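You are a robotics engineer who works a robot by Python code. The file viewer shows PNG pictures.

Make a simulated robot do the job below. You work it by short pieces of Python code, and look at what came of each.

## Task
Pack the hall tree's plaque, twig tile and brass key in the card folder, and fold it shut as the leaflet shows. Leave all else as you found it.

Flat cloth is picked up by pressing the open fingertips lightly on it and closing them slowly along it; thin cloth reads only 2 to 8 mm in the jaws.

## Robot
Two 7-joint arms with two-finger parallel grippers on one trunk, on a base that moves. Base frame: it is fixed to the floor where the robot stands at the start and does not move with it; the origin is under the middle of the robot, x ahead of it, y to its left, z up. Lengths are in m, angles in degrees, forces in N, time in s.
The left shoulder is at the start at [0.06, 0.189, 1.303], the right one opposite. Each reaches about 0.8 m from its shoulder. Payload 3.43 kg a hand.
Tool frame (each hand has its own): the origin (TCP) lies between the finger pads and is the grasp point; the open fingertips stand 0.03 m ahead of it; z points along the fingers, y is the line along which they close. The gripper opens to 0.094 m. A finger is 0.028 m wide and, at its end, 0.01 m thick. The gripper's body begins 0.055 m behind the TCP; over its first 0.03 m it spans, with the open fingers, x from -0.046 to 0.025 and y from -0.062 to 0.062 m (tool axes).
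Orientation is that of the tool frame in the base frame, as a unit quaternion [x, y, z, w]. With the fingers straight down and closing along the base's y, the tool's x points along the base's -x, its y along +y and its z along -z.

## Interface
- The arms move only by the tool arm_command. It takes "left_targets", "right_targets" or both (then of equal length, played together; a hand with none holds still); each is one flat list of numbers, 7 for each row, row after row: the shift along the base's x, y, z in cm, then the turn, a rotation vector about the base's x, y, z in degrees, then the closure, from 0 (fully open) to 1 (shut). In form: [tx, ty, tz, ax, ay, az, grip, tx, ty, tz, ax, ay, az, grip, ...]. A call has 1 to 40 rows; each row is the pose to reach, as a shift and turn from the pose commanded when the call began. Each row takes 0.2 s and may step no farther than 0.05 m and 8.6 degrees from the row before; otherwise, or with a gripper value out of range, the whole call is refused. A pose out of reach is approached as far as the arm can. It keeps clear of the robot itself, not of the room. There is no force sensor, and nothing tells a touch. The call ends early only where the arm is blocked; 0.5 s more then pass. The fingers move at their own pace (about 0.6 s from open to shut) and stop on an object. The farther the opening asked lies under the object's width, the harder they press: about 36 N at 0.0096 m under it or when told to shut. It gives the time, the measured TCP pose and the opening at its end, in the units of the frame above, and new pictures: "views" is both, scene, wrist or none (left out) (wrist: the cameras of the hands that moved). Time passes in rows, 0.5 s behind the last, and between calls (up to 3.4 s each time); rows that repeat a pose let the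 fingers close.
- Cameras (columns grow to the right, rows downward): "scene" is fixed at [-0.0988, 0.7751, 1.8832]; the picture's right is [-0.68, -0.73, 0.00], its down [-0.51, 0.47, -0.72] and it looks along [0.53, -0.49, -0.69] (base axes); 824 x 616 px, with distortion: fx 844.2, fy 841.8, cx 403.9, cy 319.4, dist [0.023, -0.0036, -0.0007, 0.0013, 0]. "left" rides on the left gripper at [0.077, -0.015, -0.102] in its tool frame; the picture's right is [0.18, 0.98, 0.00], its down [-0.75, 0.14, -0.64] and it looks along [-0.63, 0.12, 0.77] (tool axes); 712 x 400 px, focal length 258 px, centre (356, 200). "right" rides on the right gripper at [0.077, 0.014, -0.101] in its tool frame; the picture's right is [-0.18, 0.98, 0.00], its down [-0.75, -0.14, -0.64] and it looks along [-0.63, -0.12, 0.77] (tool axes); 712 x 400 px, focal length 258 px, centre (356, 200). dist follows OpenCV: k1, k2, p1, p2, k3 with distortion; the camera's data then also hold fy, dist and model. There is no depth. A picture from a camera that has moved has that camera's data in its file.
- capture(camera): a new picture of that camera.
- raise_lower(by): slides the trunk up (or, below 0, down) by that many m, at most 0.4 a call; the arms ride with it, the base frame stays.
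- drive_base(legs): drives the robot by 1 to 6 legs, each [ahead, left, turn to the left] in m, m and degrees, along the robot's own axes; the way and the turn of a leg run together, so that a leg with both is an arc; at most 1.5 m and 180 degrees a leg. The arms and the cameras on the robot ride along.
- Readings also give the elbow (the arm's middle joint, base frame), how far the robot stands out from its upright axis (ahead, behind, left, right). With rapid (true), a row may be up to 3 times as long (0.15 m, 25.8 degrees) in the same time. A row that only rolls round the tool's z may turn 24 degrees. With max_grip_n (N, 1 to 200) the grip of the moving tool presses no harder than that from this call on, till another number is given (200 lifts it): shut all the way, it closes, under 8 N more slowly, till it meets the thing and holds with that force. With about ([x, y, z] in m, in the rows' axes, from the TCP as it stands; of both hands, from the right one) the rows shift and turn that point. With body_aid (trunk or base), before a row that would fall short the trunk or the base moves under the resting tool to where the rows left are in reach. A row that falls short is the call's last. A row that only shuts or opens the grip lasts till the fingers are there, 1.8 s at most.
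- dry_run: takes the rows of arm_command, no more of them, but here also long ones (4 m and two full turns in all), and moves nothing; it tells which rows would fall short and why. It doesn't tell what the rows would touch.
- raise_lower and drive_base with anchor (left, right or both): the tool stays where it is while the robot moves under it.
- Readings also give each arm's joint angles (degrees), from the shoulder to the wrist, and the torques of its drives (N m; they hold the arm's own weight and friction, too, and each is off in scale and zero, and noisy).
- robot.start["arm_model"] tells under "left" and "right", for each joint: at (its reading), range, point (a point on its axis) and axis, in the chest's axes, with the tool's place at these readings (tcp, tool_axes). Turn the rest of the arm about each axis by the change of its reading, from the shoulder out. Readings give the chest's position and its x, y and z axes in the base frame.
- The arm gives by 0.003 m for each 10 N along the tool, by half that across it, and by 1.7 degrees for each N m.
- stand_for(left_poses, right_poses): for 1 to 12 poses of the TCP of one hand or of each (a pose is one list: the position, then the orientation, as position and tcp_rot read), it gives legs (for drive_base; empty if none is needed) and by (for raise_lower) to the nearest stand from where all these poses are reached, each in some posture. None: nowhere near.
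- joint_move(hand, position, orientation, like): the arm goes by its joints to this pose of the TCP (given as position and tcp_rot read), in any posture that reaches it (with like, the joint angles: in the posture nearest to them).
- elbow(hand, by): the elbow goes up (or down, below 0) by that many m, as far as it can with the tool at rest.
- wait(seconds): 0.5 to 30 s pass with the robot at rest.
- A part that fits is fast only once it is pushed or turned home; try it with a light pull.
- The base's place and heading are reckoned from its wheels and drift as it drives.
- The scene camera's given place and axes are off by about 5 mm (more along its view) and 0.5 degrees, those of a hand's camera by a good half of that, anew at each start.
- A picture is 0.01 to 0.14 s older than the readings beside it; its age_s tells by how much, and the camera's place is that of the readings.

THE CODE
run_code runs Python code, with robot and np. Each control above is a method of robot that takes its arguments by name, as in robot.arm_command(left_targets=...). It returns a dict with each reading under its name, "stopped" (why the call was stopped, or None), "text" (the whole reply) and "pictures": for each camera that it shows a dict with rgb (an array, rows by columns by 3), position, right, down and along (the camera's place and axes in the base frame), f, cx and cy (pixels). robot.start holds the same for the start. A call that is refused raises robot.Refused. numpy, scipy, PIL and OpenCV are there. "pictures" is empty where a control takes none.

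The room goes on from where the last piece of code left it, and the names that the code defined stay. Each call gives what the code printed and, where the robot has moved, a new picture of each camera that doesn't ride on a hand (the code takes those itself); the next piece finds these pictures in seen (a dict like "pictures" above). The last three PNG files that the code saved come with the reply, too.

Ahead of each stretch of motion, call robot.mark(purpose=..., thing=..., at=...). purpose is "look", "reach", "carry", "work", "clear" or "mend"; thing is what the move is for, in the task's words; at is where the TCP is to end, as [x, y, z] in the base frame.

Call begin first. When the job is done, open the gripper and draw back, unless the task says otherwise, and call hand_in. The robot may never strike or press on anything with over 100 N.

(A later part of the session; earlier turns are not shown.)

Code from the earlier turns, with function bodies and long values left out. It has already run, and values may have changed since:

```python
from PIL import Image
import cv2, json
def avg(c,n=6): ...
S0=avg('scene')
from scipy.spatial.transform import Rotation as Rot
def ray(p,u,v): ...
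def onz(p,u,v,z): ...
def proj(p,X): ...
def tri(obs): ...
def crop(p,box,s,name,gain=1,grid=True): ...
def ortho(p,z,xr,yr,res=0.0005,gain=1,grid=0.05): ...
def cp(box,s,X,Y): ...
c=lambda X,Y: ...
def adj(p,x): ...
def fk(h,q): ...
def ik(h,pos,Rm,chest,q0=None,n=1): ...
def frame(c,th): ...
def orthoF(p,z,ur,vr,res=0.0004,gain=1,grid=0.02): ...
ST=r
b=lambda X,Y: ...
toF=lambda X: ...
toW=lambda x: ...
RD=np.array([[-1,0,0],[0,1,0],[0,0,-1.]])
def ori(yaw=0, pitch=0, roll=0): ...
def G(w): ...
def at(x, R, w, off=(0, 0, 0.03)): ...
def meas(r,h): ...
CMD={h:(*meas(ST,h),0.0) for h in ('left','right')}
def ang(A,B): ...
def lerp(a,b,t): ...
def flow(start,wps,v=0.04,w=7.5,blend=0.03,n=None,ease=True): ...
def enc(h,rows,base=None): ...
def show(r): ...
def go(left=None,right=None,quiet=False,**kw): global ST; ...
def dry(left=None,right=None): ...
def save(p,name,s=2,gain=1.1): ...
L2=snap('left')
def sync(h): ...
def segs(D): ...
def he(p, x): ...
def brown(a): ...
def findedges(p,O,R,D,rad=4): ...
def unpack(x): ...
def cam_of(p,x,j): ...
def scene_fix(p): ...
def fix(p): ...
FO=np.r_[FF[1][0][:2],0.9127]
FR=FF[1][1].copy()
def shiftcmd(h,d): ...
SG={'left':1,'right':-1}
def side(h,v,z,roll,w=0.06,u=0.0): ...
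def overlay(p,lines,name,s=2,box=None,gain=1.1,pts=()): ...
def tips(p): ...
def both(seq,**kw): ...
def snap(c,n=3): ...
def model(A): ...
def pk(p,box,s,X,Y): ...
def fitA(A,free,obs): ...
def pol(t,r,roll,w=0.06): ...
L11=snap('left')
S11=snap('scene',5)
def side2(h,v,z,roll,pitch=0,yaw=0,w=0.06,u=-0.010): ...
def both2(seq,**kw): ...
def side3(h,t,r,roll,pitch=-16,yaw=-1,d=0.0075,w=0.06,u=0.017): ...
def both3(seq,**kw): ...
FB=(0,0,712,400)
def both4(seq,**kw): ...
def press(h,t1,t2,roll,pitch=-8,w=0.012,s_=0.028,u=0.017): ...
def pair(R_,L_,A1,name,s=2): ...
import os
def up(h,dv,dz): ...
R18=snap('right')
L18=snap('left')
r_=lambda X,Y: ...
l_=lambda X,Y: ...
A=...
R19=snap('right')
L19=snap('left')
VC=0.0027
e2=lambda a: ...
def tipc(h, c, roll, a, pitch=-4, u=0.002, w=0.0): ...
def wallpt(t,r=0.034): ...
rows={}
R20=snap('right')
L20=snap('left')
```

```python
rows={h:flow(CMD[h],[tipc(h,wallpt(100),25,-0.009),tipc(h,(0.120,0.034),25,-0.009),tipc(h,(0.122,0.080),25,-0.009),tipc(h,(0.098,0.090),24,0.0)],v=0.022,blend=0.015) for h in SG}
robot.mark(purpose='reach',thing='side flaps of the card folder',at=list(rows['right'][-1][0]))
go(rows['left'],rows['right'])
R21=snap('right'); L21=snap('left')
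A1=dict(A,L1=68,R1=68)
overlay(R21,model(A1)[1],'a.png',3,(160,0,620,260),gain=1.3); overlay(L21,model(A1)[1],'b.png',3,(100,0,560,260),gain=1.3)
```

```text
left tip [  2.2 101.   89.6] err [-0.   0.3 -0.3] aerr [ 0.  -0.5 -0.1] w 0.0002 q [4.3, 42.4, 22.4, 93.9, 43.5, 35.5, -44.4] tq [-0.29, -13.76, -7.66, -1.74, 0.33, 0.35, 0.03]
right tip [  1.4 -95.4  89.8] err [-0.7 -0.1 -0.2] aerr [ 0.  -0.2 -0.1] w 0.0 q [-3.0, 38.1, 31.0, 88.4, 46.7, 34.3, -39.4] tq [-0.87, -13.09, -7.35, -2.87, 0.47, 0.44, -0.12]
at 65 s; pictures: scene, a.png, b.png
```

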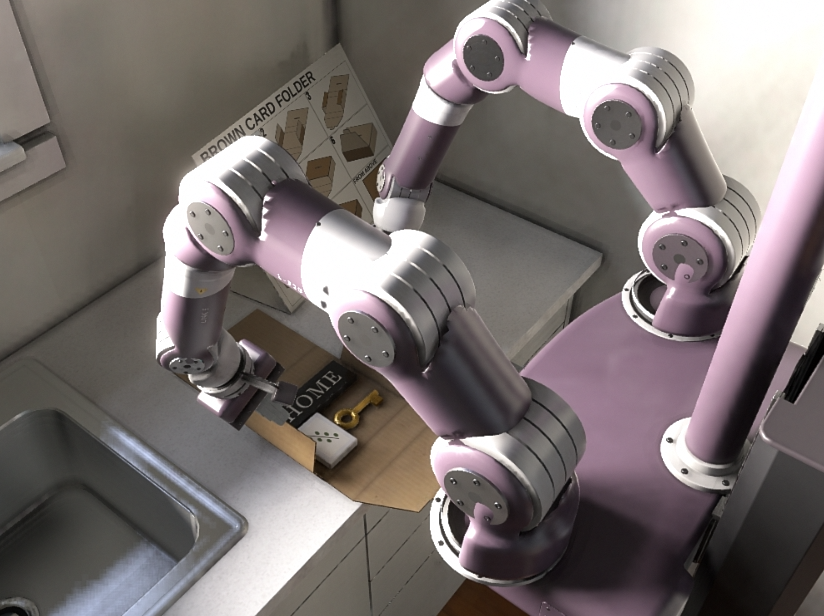

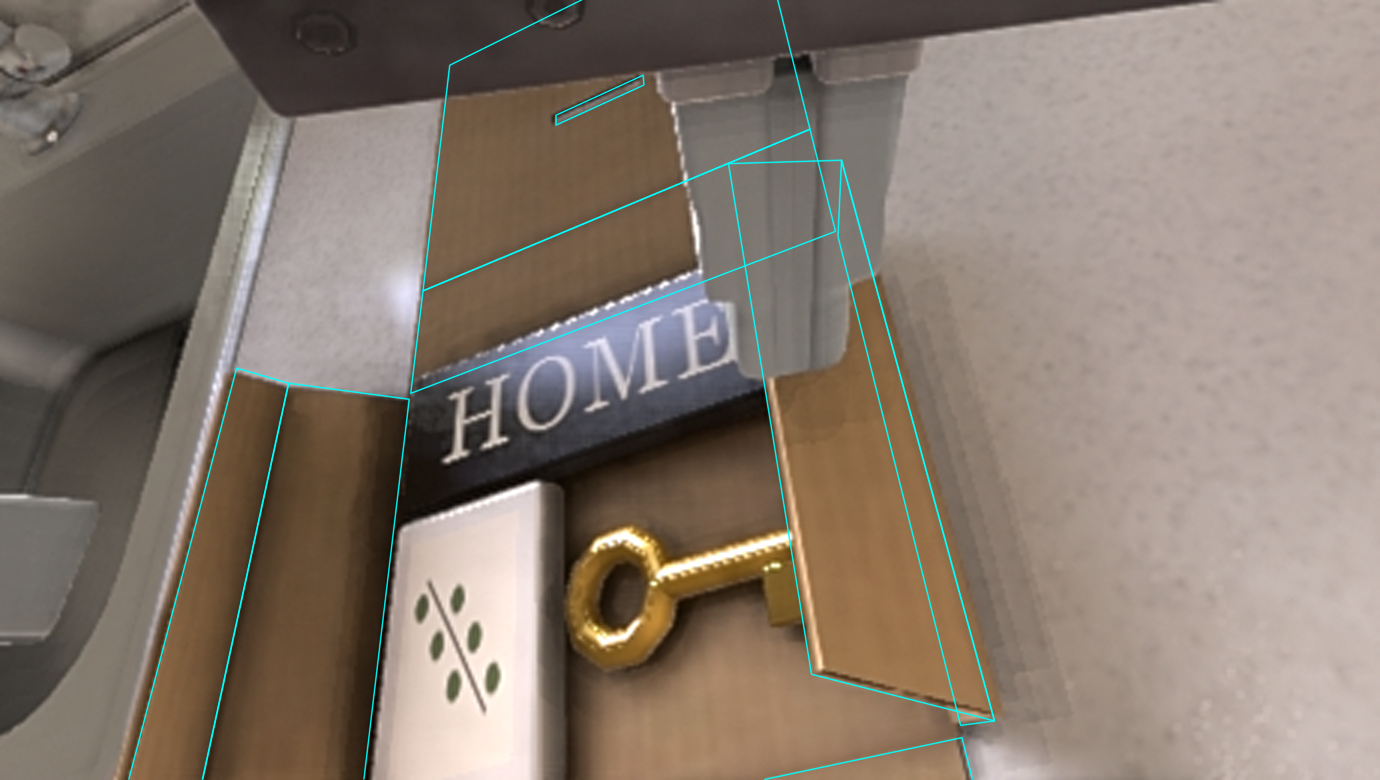

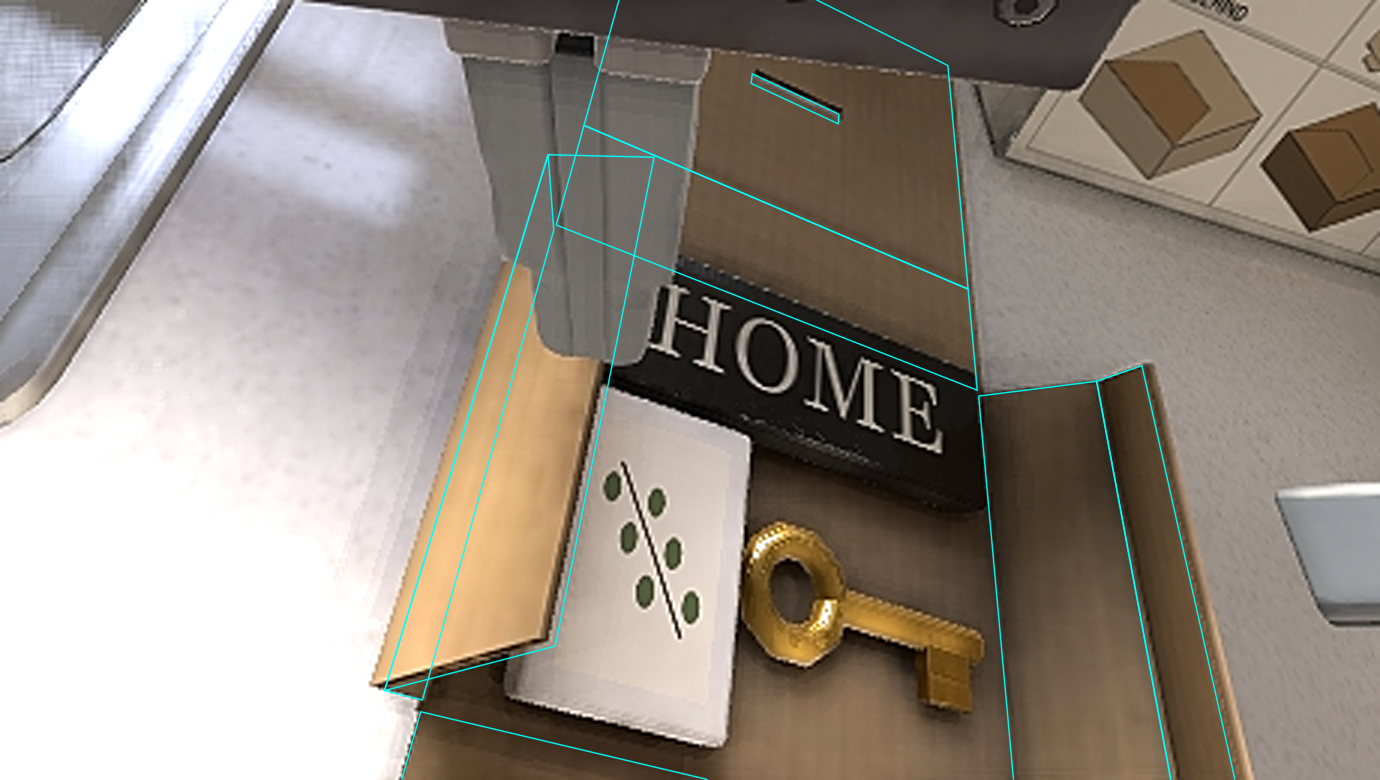

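```python
def flp(h,t1,t2,roll):
    knee=np.array([0.0916,-0.001])+0.0424*e2(t1); f=t1+t2
    a=0.0 if f<=180-roll else 0.0075
    return tipc(h,knee+(0.0395-a)*e2(f)+0.002*e2(f-90),roll,a)
seq=[(67,55,24),(72,62,24),(75,75,23),(74,90,21),(72,105,19),(70,120,17),(68,133,16),(67,142,15),(67,143,15)]
rows={h:[lerp(CMD[h],flp(h,*seq[0]),0.55)]+[flp(h,*s) for s in seq] for h in SG}
robot.mark(purpose='work',thing='side flaps of the card folder',at=list(rows['right'][-1][0]))
go(rows['left'],rows['right'])
R22=snap('right'); L22=snap('left')
A1=dict(A,L1=67,R1=67,L2=143,R2=143)
overlay(R22,model(A1)[1],'a.png',3,(160,0,620,260),gain=1.3); overlay(L22,model(A1)[1],'b.png',3,(100,0,560,260),gain=1.3)
```

```text
left tip [ 3.4 76.2 27. ] err [1.4 1.2 1.3] aerr [ 0.1 -0.1 -0.3] w 0.0002 q [-4.4, 51.3, 22.1, 89.8, 38.7, 24.6, -32.9] tq [-0.26, -13.46, -6.85, -1.28, 0.14, 0.27, 0.02]
right tip [  3.1 -70.3  26.9] err [ 1.  -0.8  1.2] aerr [ 0.1 -0.3 -0. ] w 0.0 q [-11.7, 48.6, 28.5, 83.8, 39.5, 24.7, -25.6] tq [-0.66, -13.5, -7.19, -2.54, 0.23, 0.16, -0.05]
at 68 s; pictures: scene, a.png, b.png
```

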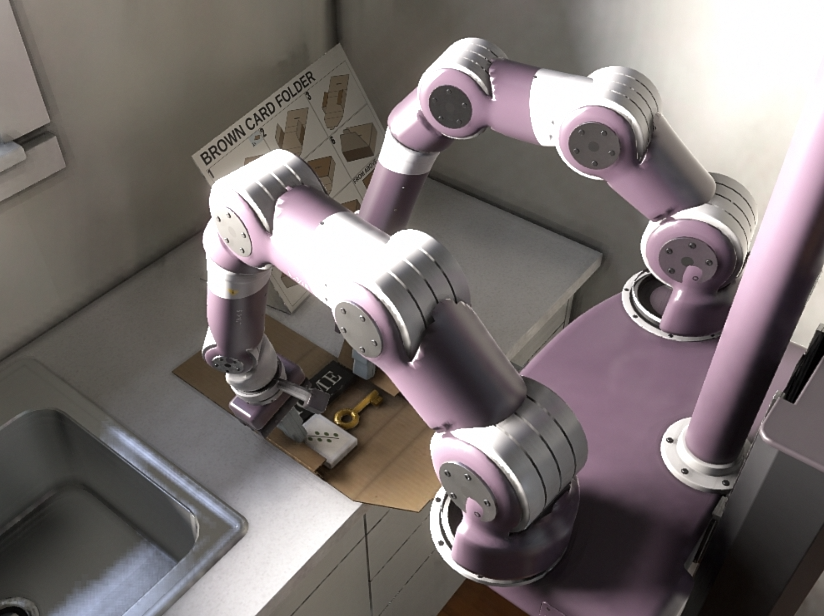

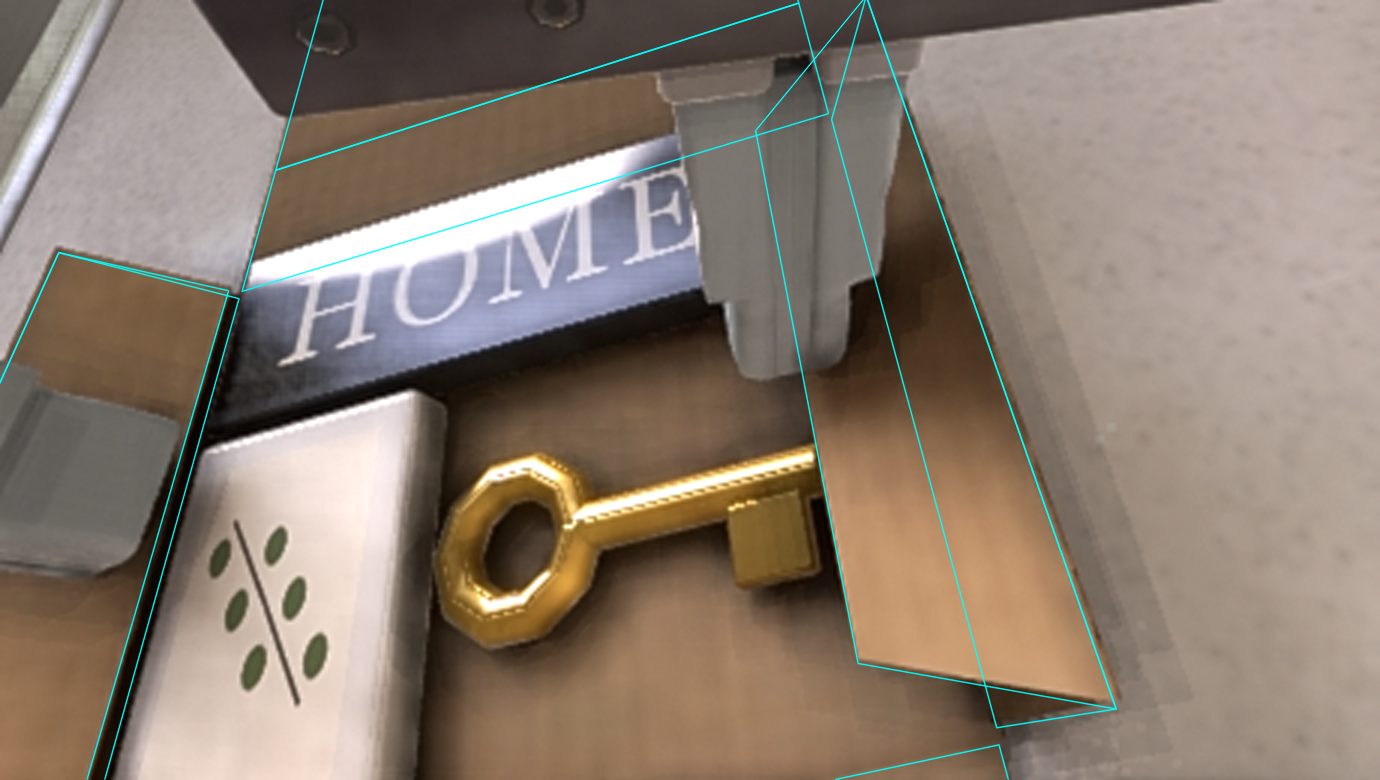

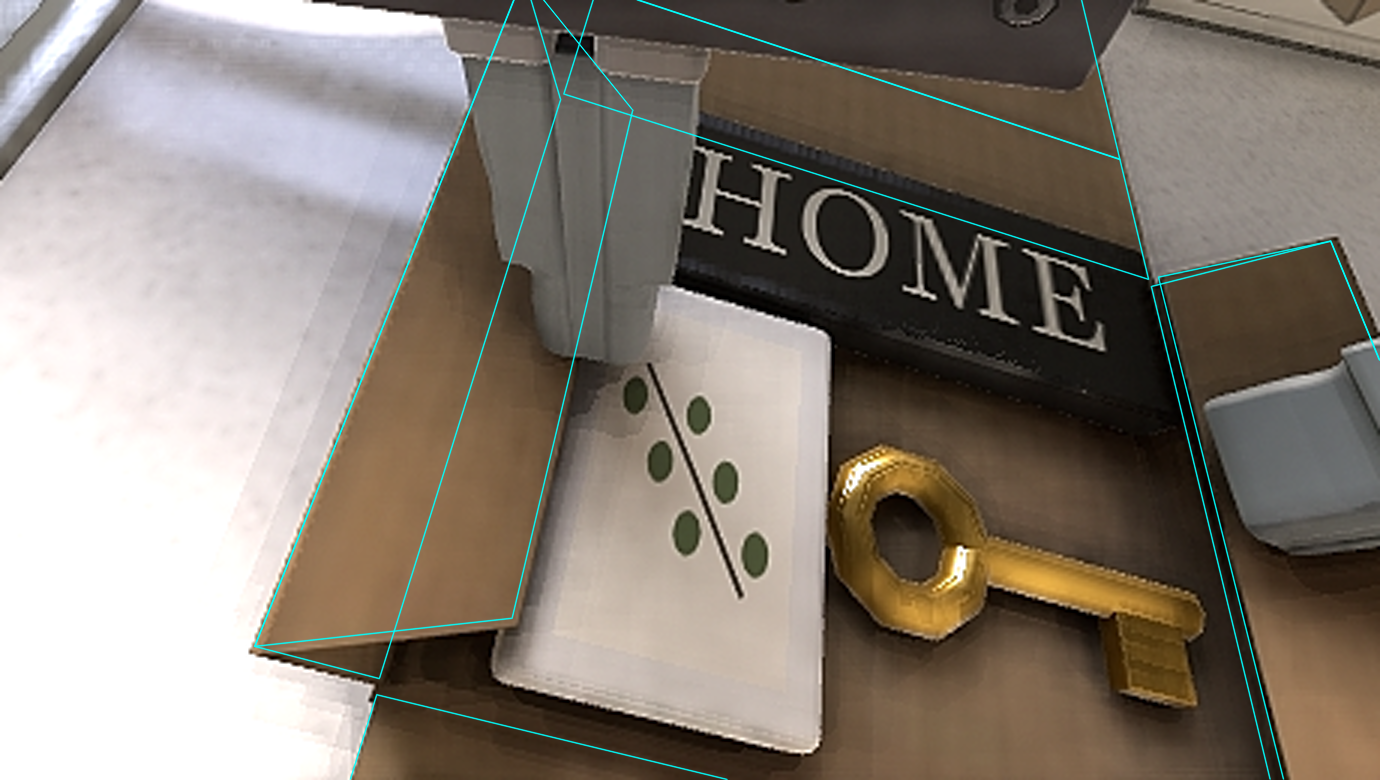

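```python
def rebase(du,dv,yaw):
    global FO,FR
    FO=FO+FR@np.array([du,dv,0])/1000; FR=FR@Rot.from_euler('z',yaw,degrees=True).as_matrix()
rebase(0.7,2.7,-0.7); VC=0
A=dict(L1=67,R1=67,L2=71,R2=71,z=-1)
# leaflet's left edge
Sx=fix(S0)
print('leaflet foot',toF(onz(fix(L2),*pk(L2,FB,2,1336,360)[1:],0.912)),toF(onz(Sx,291,310,0.912)))
o,d=ray(Sx,191,157); X1,X2=[toF(onz(Sx,191,157,z)) for z in(1.2,1.3)]; print(X1,X2)
X,e=tri([(fix(L11),*pk(L11,FB,2,1238,57)[1:]),(Sx,210.5,175)]); print('digit 1',toF(X),e)
def lidp(h,phi,lag,roll,v=0.089,z=0.0,yaw=0.0,w=0.045,s_=0.032,ratio=0.3):
    s=SG[h]; t1=phi/(1+ratio)
    c=np.array([0.0709,-0.001])+0.046*e2(t1)+s_*e2(phi)
    R=FR@(Rot.from_euler('y',-phi,degrees=True)*Rot.from_euler('z',s*yaw,degrees=True)*Rot.from_euler('x',-s*roll,degrees=True)*Rot.from_euler('y',lag,degrees=True)).as_matrix()@RD
    return at((c[0],s*v,c[1]+z),R,w,off=(0.013,s*w/2,0.03))
rows={h:flow(CMD[h],[tipc(h,(0.076,0.05),15,0),tipc(h,(0.084,0.092),14,0,u=0.01),tipc(h,(0.080,0.088),7,0,pitch=2,u=0.14,w=0.04),lidp(h,0,-1,4,v=0.098,z=0.012,yaw=2)],v=0.03,blend=0.03) for h in SG}
lift=[(2,2,6),(4,4,7.5),(7,7,9.5),(10,10,11.5),(14,13,13.5),(19,16,15.5),(25,19,17.5),(32,22,19.5),(40,25,21.5),(48,27,23),(56,29,24),(64,31,25),(72,33,25),(76,33,25)]
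_=dry(*[rows[h]+[lidp(h,0,-1,4,z=-0.002)]+[lidp(h,*s) for s in lift] for h in SG])
chest=(np.array(ST['chest position']),np.array(ST['chest axes']).T)
for h in SG:
    q=ST[h+'_joint angles']
    for p in [lidp(h,0,-1,4)]+[lidp(h,*s) for s in lift[3::3]]:
        e,q=ik(h,p[0],p[1],chest,q)[0]; print(h,round(e,2),q.round(0))
```

```text
leaflet foot [ 0.20603805 -0.12042641 -0.0007    ] [ 0.20730912 -0.12262397 -0.0007    ]
[ 0.30997906 -0.06212558  0.2873    ] [0.17915462 0.02729797 0.3873    ]
digit 1 [ 0.32802567 -0.10544927  0.22609145] [2.7, 2.7]
every row is in reach
left 0.0 [-8. 83.  1. 47.  5. 47.  4.]
left 0.0 [-5. 81.  2. 48. 15. 48. -8.]
left 0.0 [ -3.  70.  10.  60.  27.  38. -25.]
left 0.0 [ -2.  44.  42.  62.  60.  24. -67.]
left 0.0 [  -2.   15.   94.   38.   99.   20. -113.]
right 0.0 [-14.  85.   3.  40.   5.  50.  12.]
right 0.0 [-11.  81.   5.  43.  15.  49.   0.]
right 0.0 [ -9.  68.  14.  55.  26.  37. -17.]
right 0.0 [ -9.  41.  51.  54.  54.  21. -54.]
right 0.0 [ -11.   15.   94.   37.  111.   14. -116.]
at 68 s; pictures: scene
```

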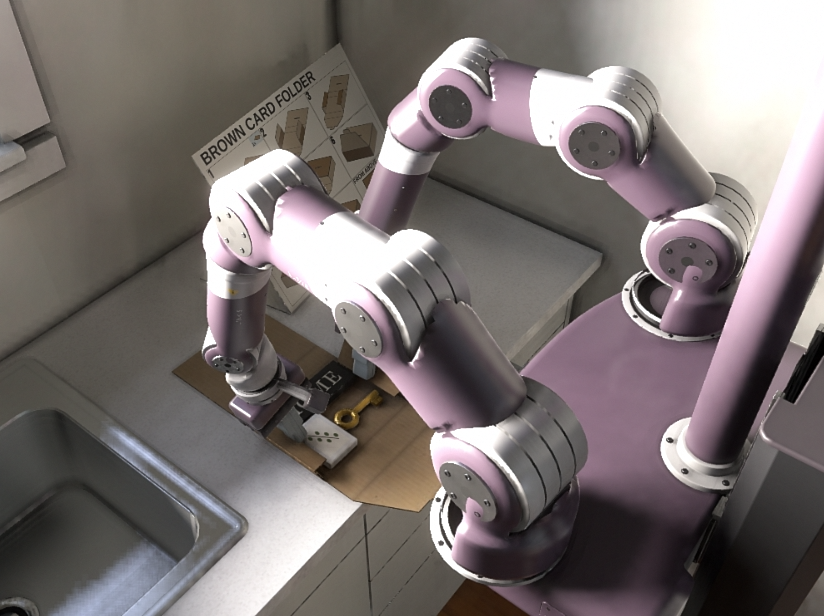

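```python
robot.mark(purpose='reach',thing='lid of the card folder',at=list(rows['right'][-1][0]))
go(rows['left'],rows['right'])
R23=snap('right'); L23=snap('left')
overlay(R23,model(A)[1],'a.png',2,gain=1.3,pts=tips(R23)); overlay(L23,model(A)[1],'b.png',2,gain=1.3,pts=tips(L23))
```

```text
left tip [161.   76.9  14.7] err [-1.7  0.8  1.9] aerr [ 0.1 -0.  -0.4] w 0.0443 q [-7.9, 79.7, 2.0, 51.2, 5.1, 45.4, 5.1] tq [-0.26, -18.64, -9.66, -3.66, 0.06, -0.07, 0.05]
right tip [162.  -76.4  13.2] err [-0.8 -0.5  0.4] aerr [ 0.2 -0.3 -0. ] w 0.0442 q [-12.6, 80.1, 4.7, 46.0, 4.9, 46.9, 12.2] tq [-1.12, -18.94, -8.87, -4.24, 0.33, -0.15, -0.12]
at 70 s; pictures: scene, a.png, b.png
```

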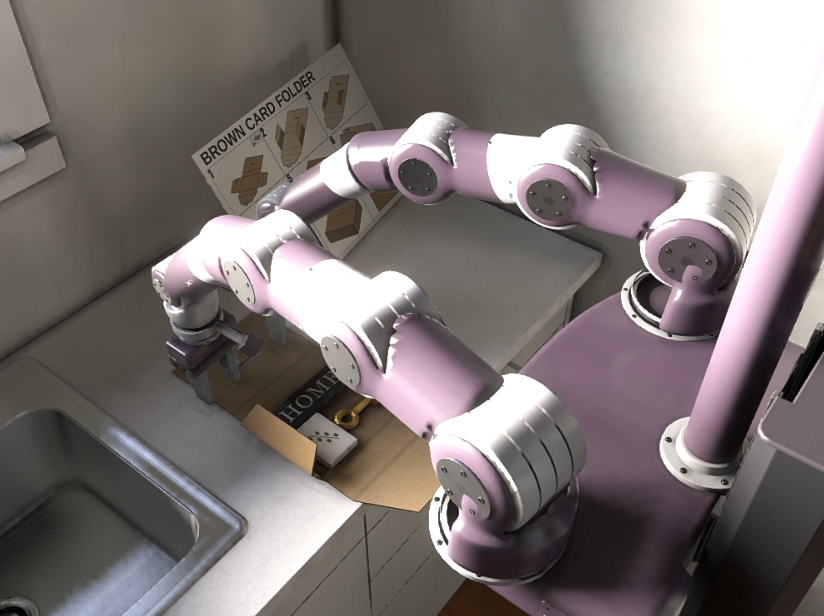

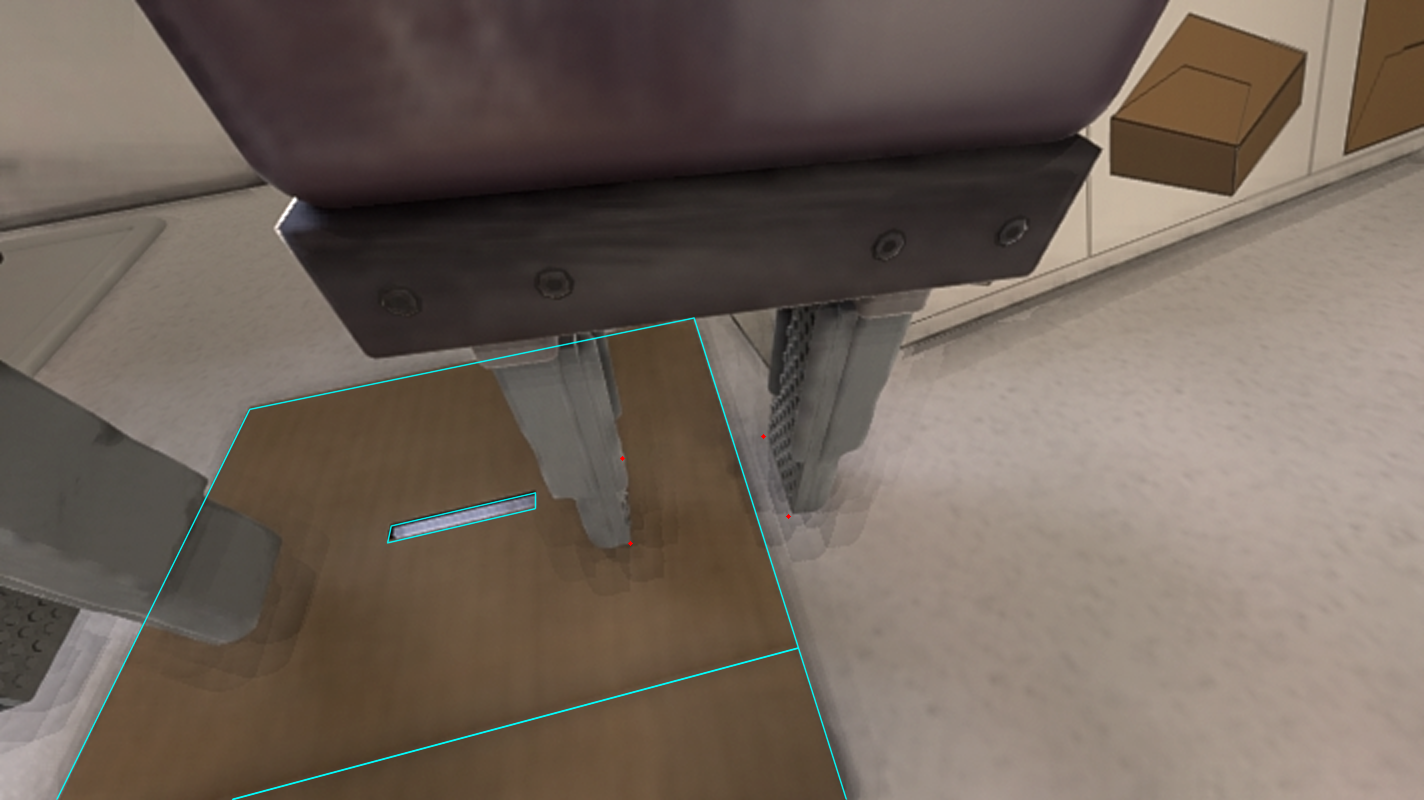

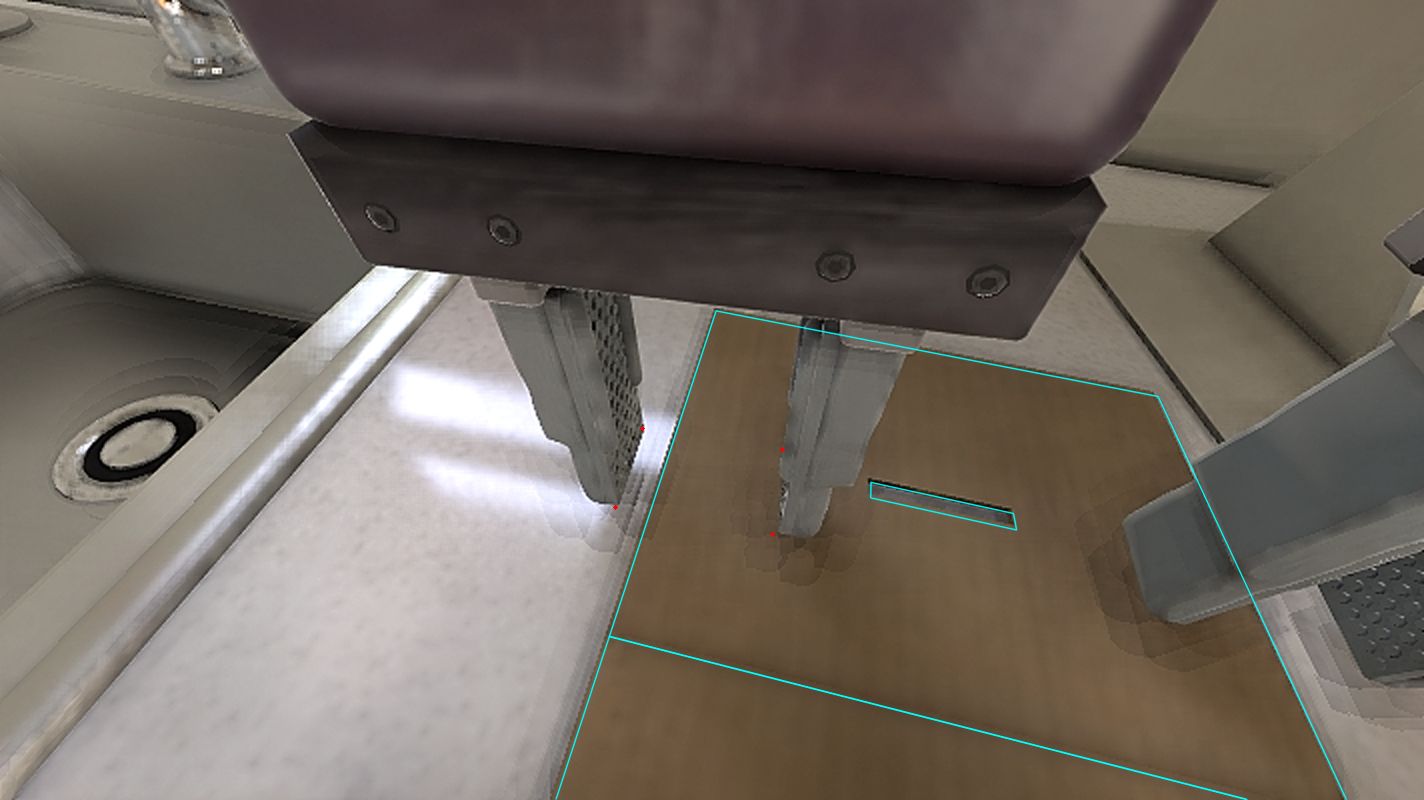

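```python
DZ={'left':-0.0032,'right':-0.0024}
rows={}
for h in SG:
    z=DZ[h]
    rows[h]=[lidp(h,0,-1,4,v=0.097,z=0.005,yaw=2),lidp(h,0,-1,4,v=0.096,z=0.0,yaw=2),lidp(h,0,-1,4,v=0.095,z=z,yaw=2),lidp(h,0,-1,4,v=0.0915,z=z,yaw=2),lidp(h,0,-1,4,v=0.0884,z=z,yaw=2),lidp(h,0,-1,4,v=0.088,z=z/2,yaw=2)]
    rows[h]+=[lidp(h,*s,v=0.088,z=-0.001,yaw=y) for s,y in zip(lift[:5],(2,2,1.5,1,0))]
robot.mark(purpose='work',thing='lid of the card folder',at=list(rows['right'][-1][0]))
go(rows['left'],rows['right'])
R24=snap('right'); L24=snap('left')
A1=dict(A,B1=14/1.3,B2=14*0.3/1.3)
overlay(R24,model(A1)[1],'a.png',2,gain=1.3); overlay(L24,model(A1)[1],'b.png',2,gain=1.3)
```

```text
left tip [159.5  68.5  17.9] err [ 0.4  2.6 -1.8] aerr [ 0.9 -0.5  0.1] w 0.0454 q [-5.0, 77.9, 3.6, 52.6, 17.3, 45.0, -11.1] tq [-5.57, -19.24, -10.4, -4.23, 1.9, 0.3, -0.14]
right tip [159.6 -69.   18.8] err [ 0.4 -3.2 -0.9] aerr [-0.8 -0.5 -0.5] w 0.0458 q [-10.0, 77.0, 7.2, 48.7, 16.9, 44.7, -3.8] tq [-7.14, -18.35, -9.78, -5.29, 1.71, 0.11, -0.17]
at 73 s; pictures: scene, a.png, b.png
```

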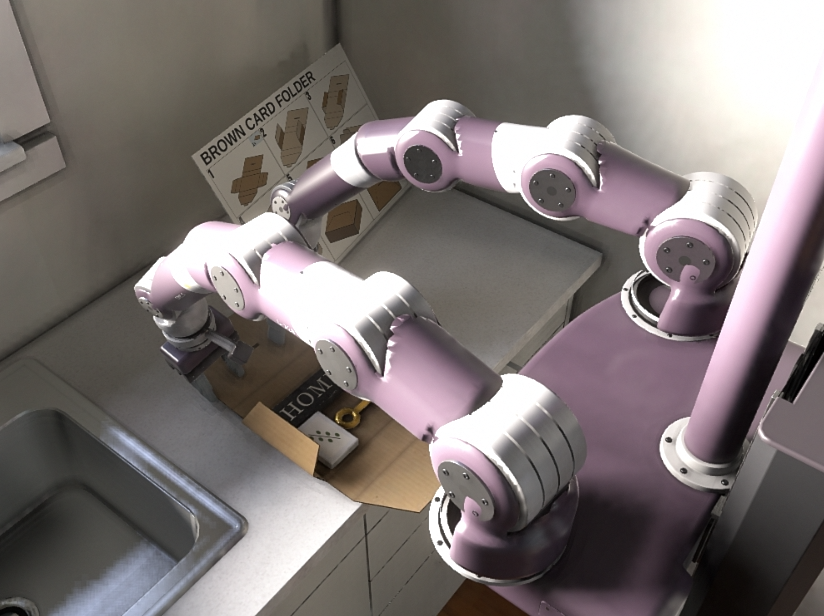

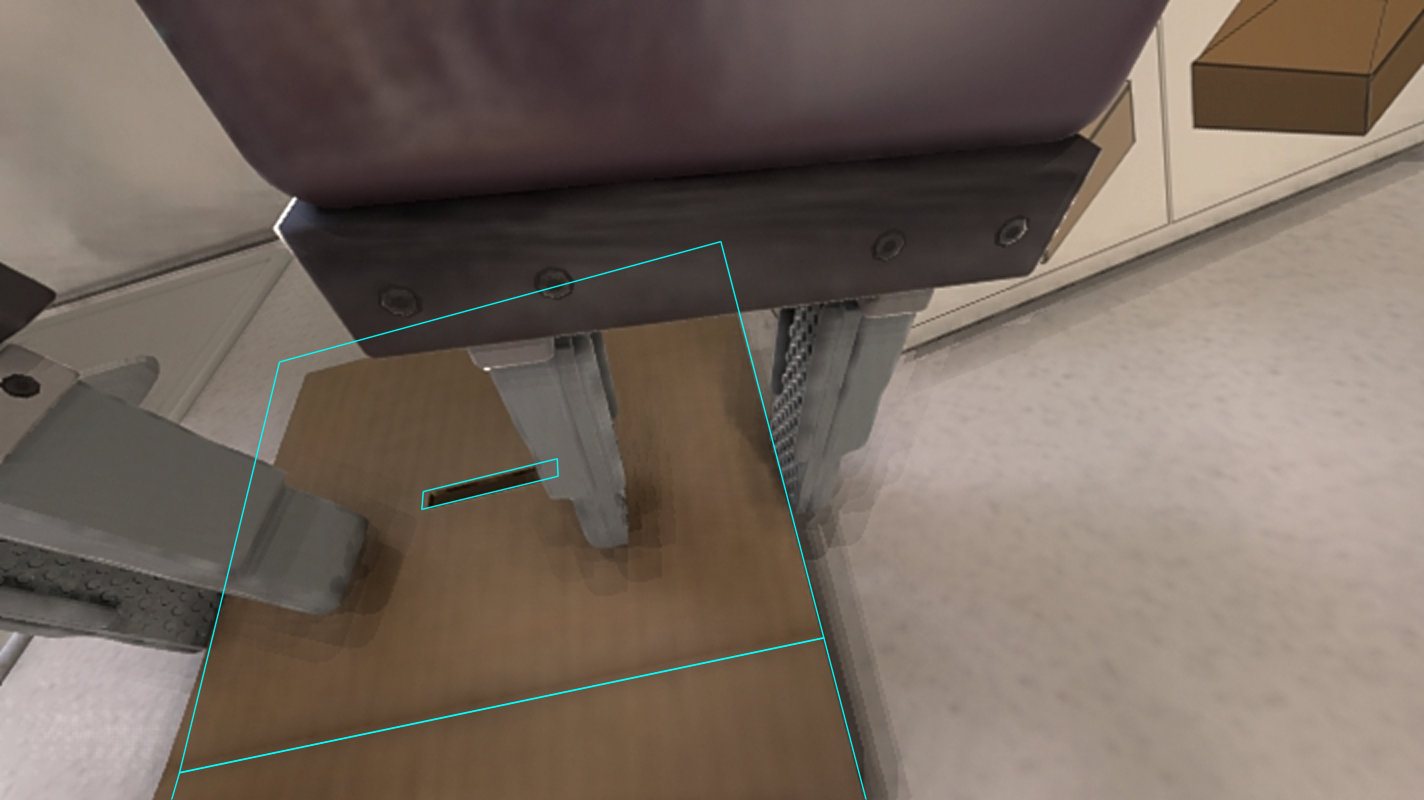

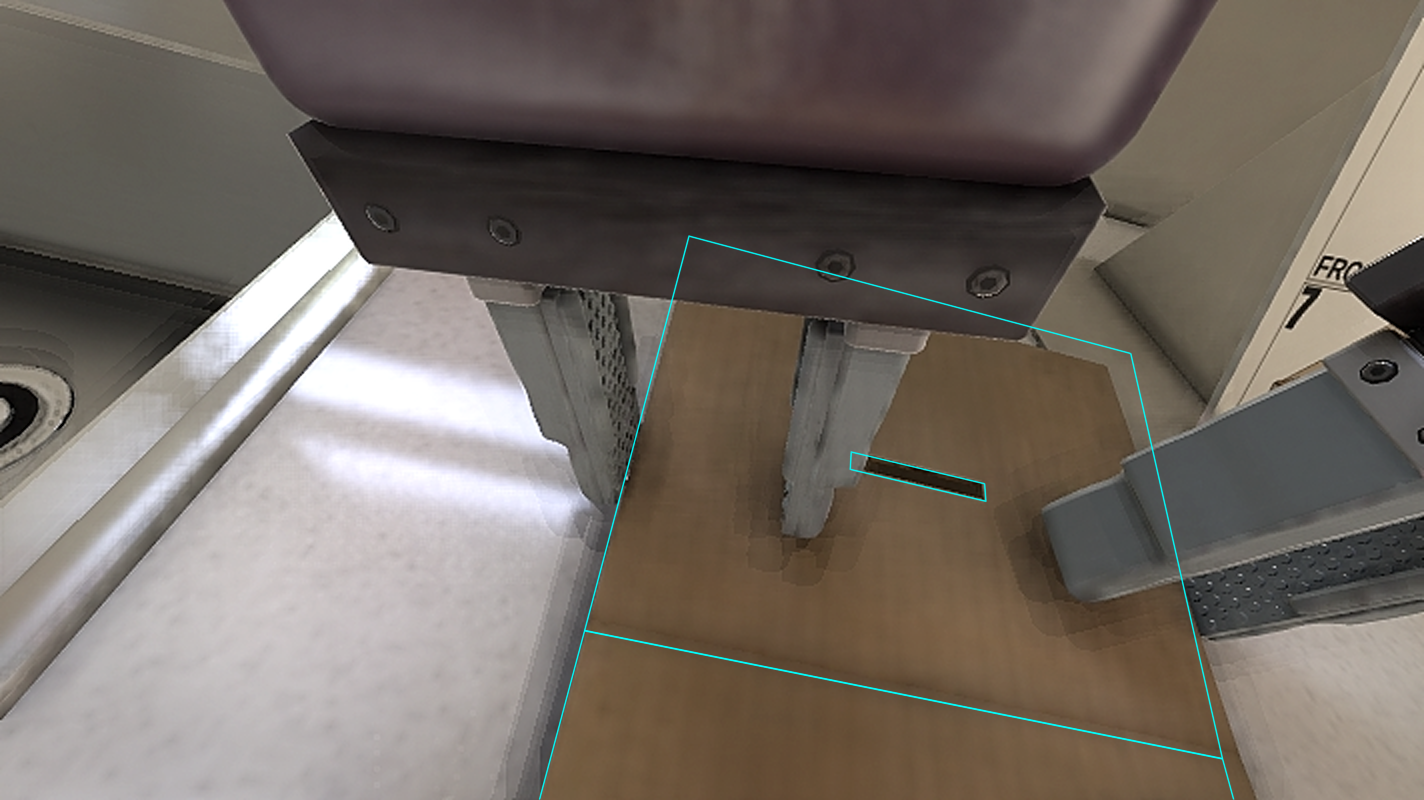

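```python
S24=snap('scene',5)
crop(S24,(220,360,400,520),7,'a.png',1.4)
overlay(S24,model(A1)[1],'b.png',7,(220,360,400,520),gain=1.4)
r_=lambda X,Y:pk(R24,FB,2,X,Y); l_=lambda X,Y:pk(L24,FB,2,X,Y)
B=fitA(A1,['B1','B2','u','v'],[('B2l',r_(305,374)),('S1l',r_(427,494)),('S0l',r_(425,508)),('B2r',l_(1107,366)),('S1r',l_(984,486)),('S0r',l_(984,499)),('B1l',l_(587,624)),('B1r',l_(1228,749))])
```

```text
{'B1': 14.6, 'B2': -6.1, 'u': 1.4, 'v': -0.2} res [ 1.2  1.  -1.9  1.6 -1.7  0.2 -0.6  1.1  3.2  1.5  2.1 -0.4  0.5  0.
 -1.8 -2.6]
at 73 s; pictures: a.png, b.png
```

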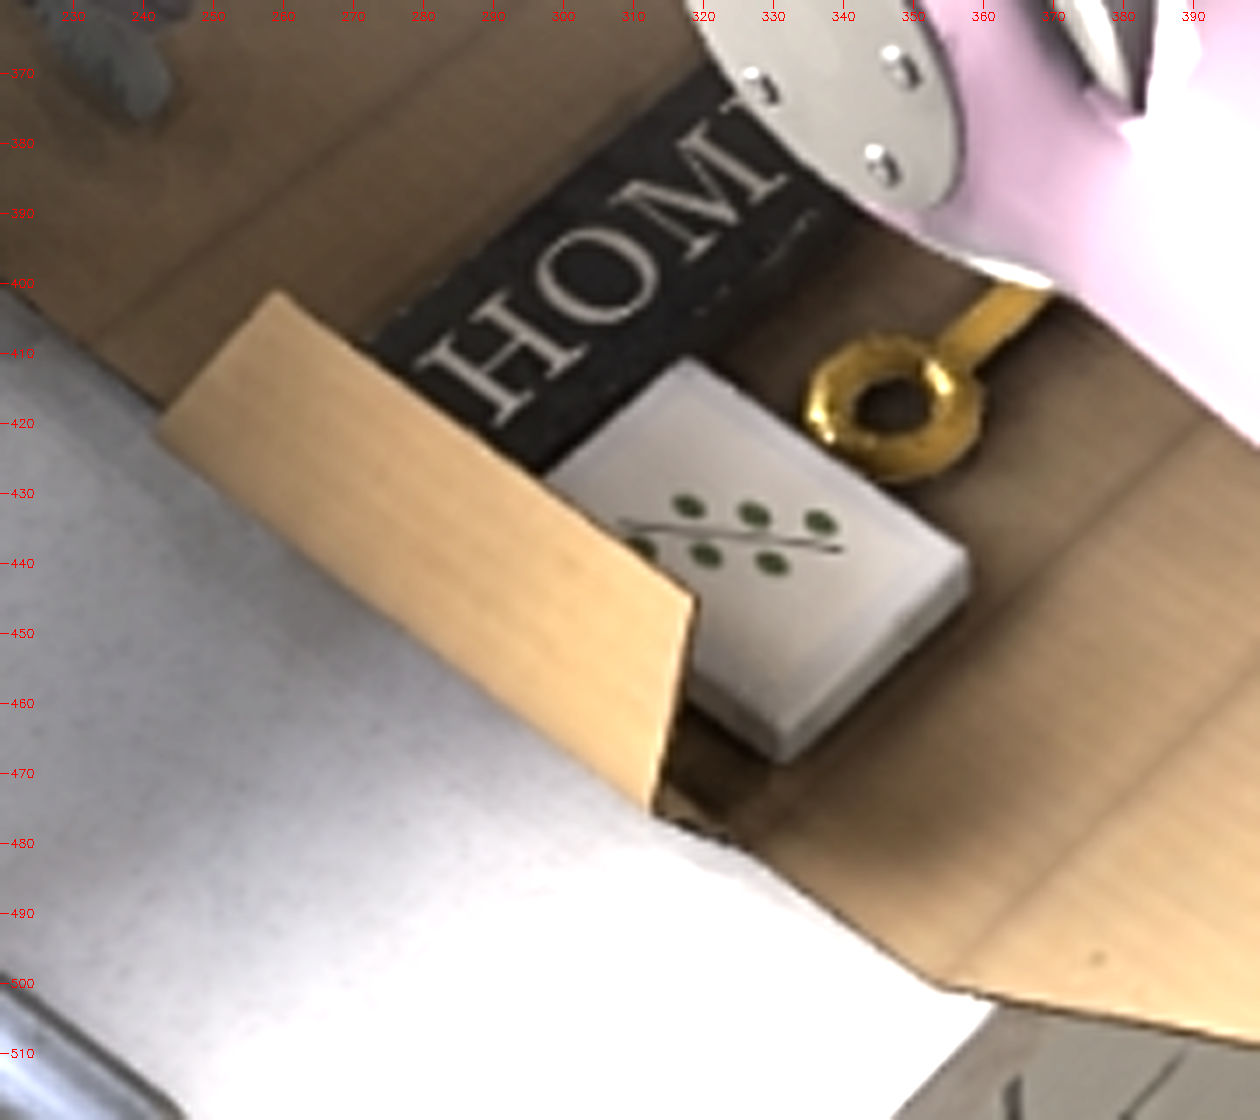

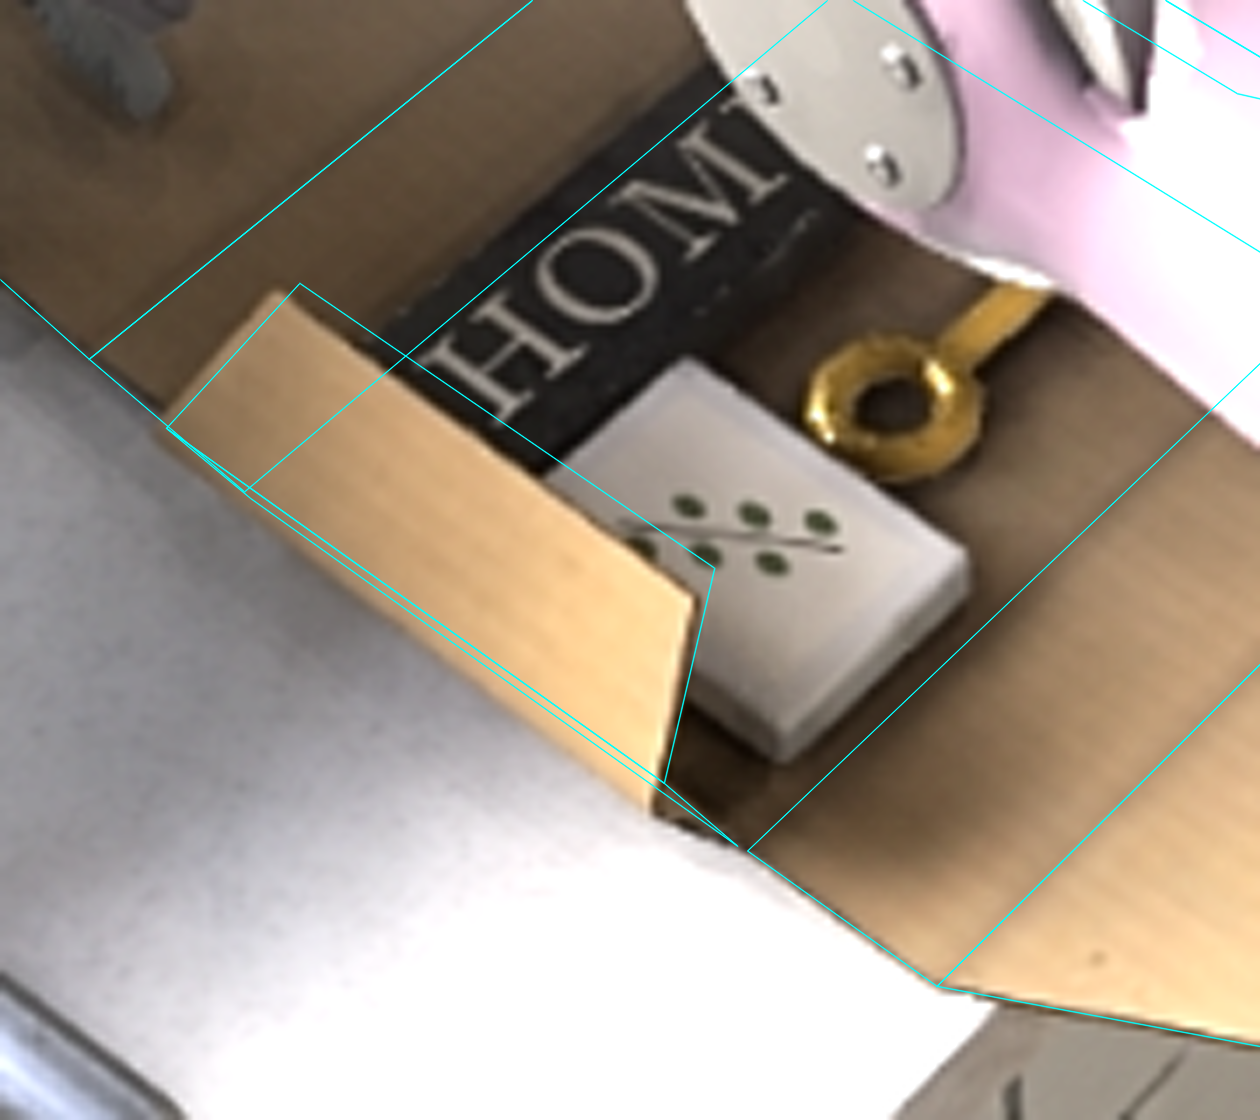

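```python
s_=lambda X,Y:pk(S24,(220,360,400,520),7,X,Y)
obs=[('B2l',r_(305,374)),('S1l',r_(427,494)),('S0l',r_(425,508)),('B2r',l_(1107,366)),('S1r',l_(984,486)),('S0r',l_(984,499)),('B1l',l_(587,624)),('B1r',l_(1228,749)),
('L2b',s_(277,291)),('L2f',s_(696,598)),('L1f',s_(655,812)),('L1b',s_(156,426)),('F0l',s_(747,851)),('B1l',s_(82,343))]
B=fitA(A1,['B1','B2','u','v','z','ry','L1','L2'],obs)
o=np.concatenate([cv2.resize(x['rgb'][380:490,230:390],None,fx=6,fy=6,interpolation=cv2.INTER_CUBIC) for x in (S11,S24)],1)
Image.fromarray(o).save('a.png')
```

```text
{'B1': 1.1, 'B2': 3.9, 'u': 0.2, 'v': -0.2, 'z': 2.7, 'ry': -3.5, 'L1': 60.4, 'L2': 68.7} res [ 1.2  1.  -1.9  1.7 -1.7  0.3 -0.5  1.1  3.2  1.5  2.1 -0.3  0.5  0.1
 -1.9 -2.6 -0.1 -0.3  0.1  0.2  0.3 -0.2 -0.3  0.3 -0.  -0.   0.4  0.6]
at 73 s; pictures: a.png
```

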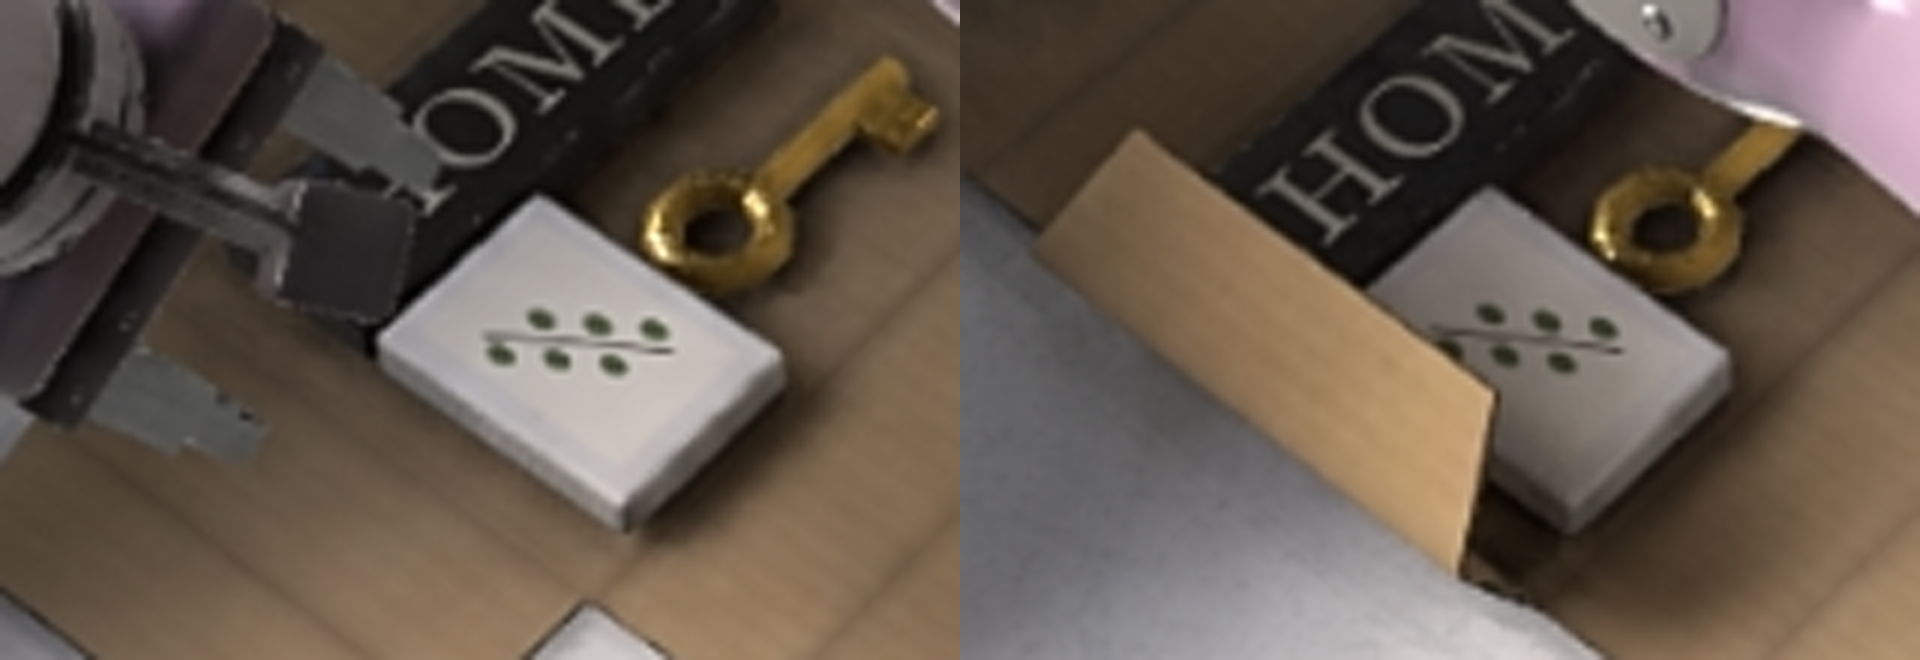

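```python
seq=[(13,8,14.5),(17,8,16),(22,8,18),(28,8,20.5),(34,8,23),(40,8,25.5),(46,8,28),(52,8,30.5),(57,8,33),(61,8,35)]
rows={h:[lidp(h,*s,v=0.0884,z=(0.003 if i==0 else 0)-0.0005,ratio=0.8) for i,s in enumerate(seq)] for h in SG}
print([(np.linalg.norm(rows[h][0][0]-CMD[h][0]),ang(rows[h][0][1],CMD[h][1])) for h in SG])
_=dry(rows['left'],rows['right'])
robot.mark(purpose='work',thing='lid of the card folder',at=list(rows['right'][5][0]))
go(rows['left'][:6],rows['right'][:6])
R25=snap('right'); L25=snap('left'); S25=snap('scene')
A=dict(A,L1=62,R1=62,L2=69,R2=69)
A1=dict(A,B1=40/1.8,B2=40*0.8/1.8)
overlay(R25,model(A1)[1],'a.png',2,gain=1.3); overlay(L25,model(A1)[1],'b.png',2,gain=1.3); overlay(S25,model(A1)[1],'c.png',4,(160,300,460,530),gain=1.4)
```

```text
[(np.float64(0.002351108255737063), np.float64(4.1588727371414)), (np.float64(0.002351108255737006), np.float64(4.158872737141399))]
every row is in reach
left tip [143.4  71.1  52.4] err [0.6 3.4 1.7] aerr [0.6 0.1 0.8] w 0.0452 q [0.6, 45.6, 41.6, 69.9, 106.3, 26.1, -112.8] tq [-4.41, -15.81, -9.49, -2.89, -0.12, 2.23, -0.06]
right tip [143.9 -70.1  50.1] err [ 1.  -2.3 -0.7] aerr [-0.5 -0.2 -0.9] w 0.0451 q [-6.6, 35.2, 69.5, 43.1, 95.5, 20.4, -92.3] tq [-6.0, -14.77, -8.55, -4.45, 0.41, 2.31, -0.23]
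at 75 s; pictures: scene, a.png, b.png, c.png
```

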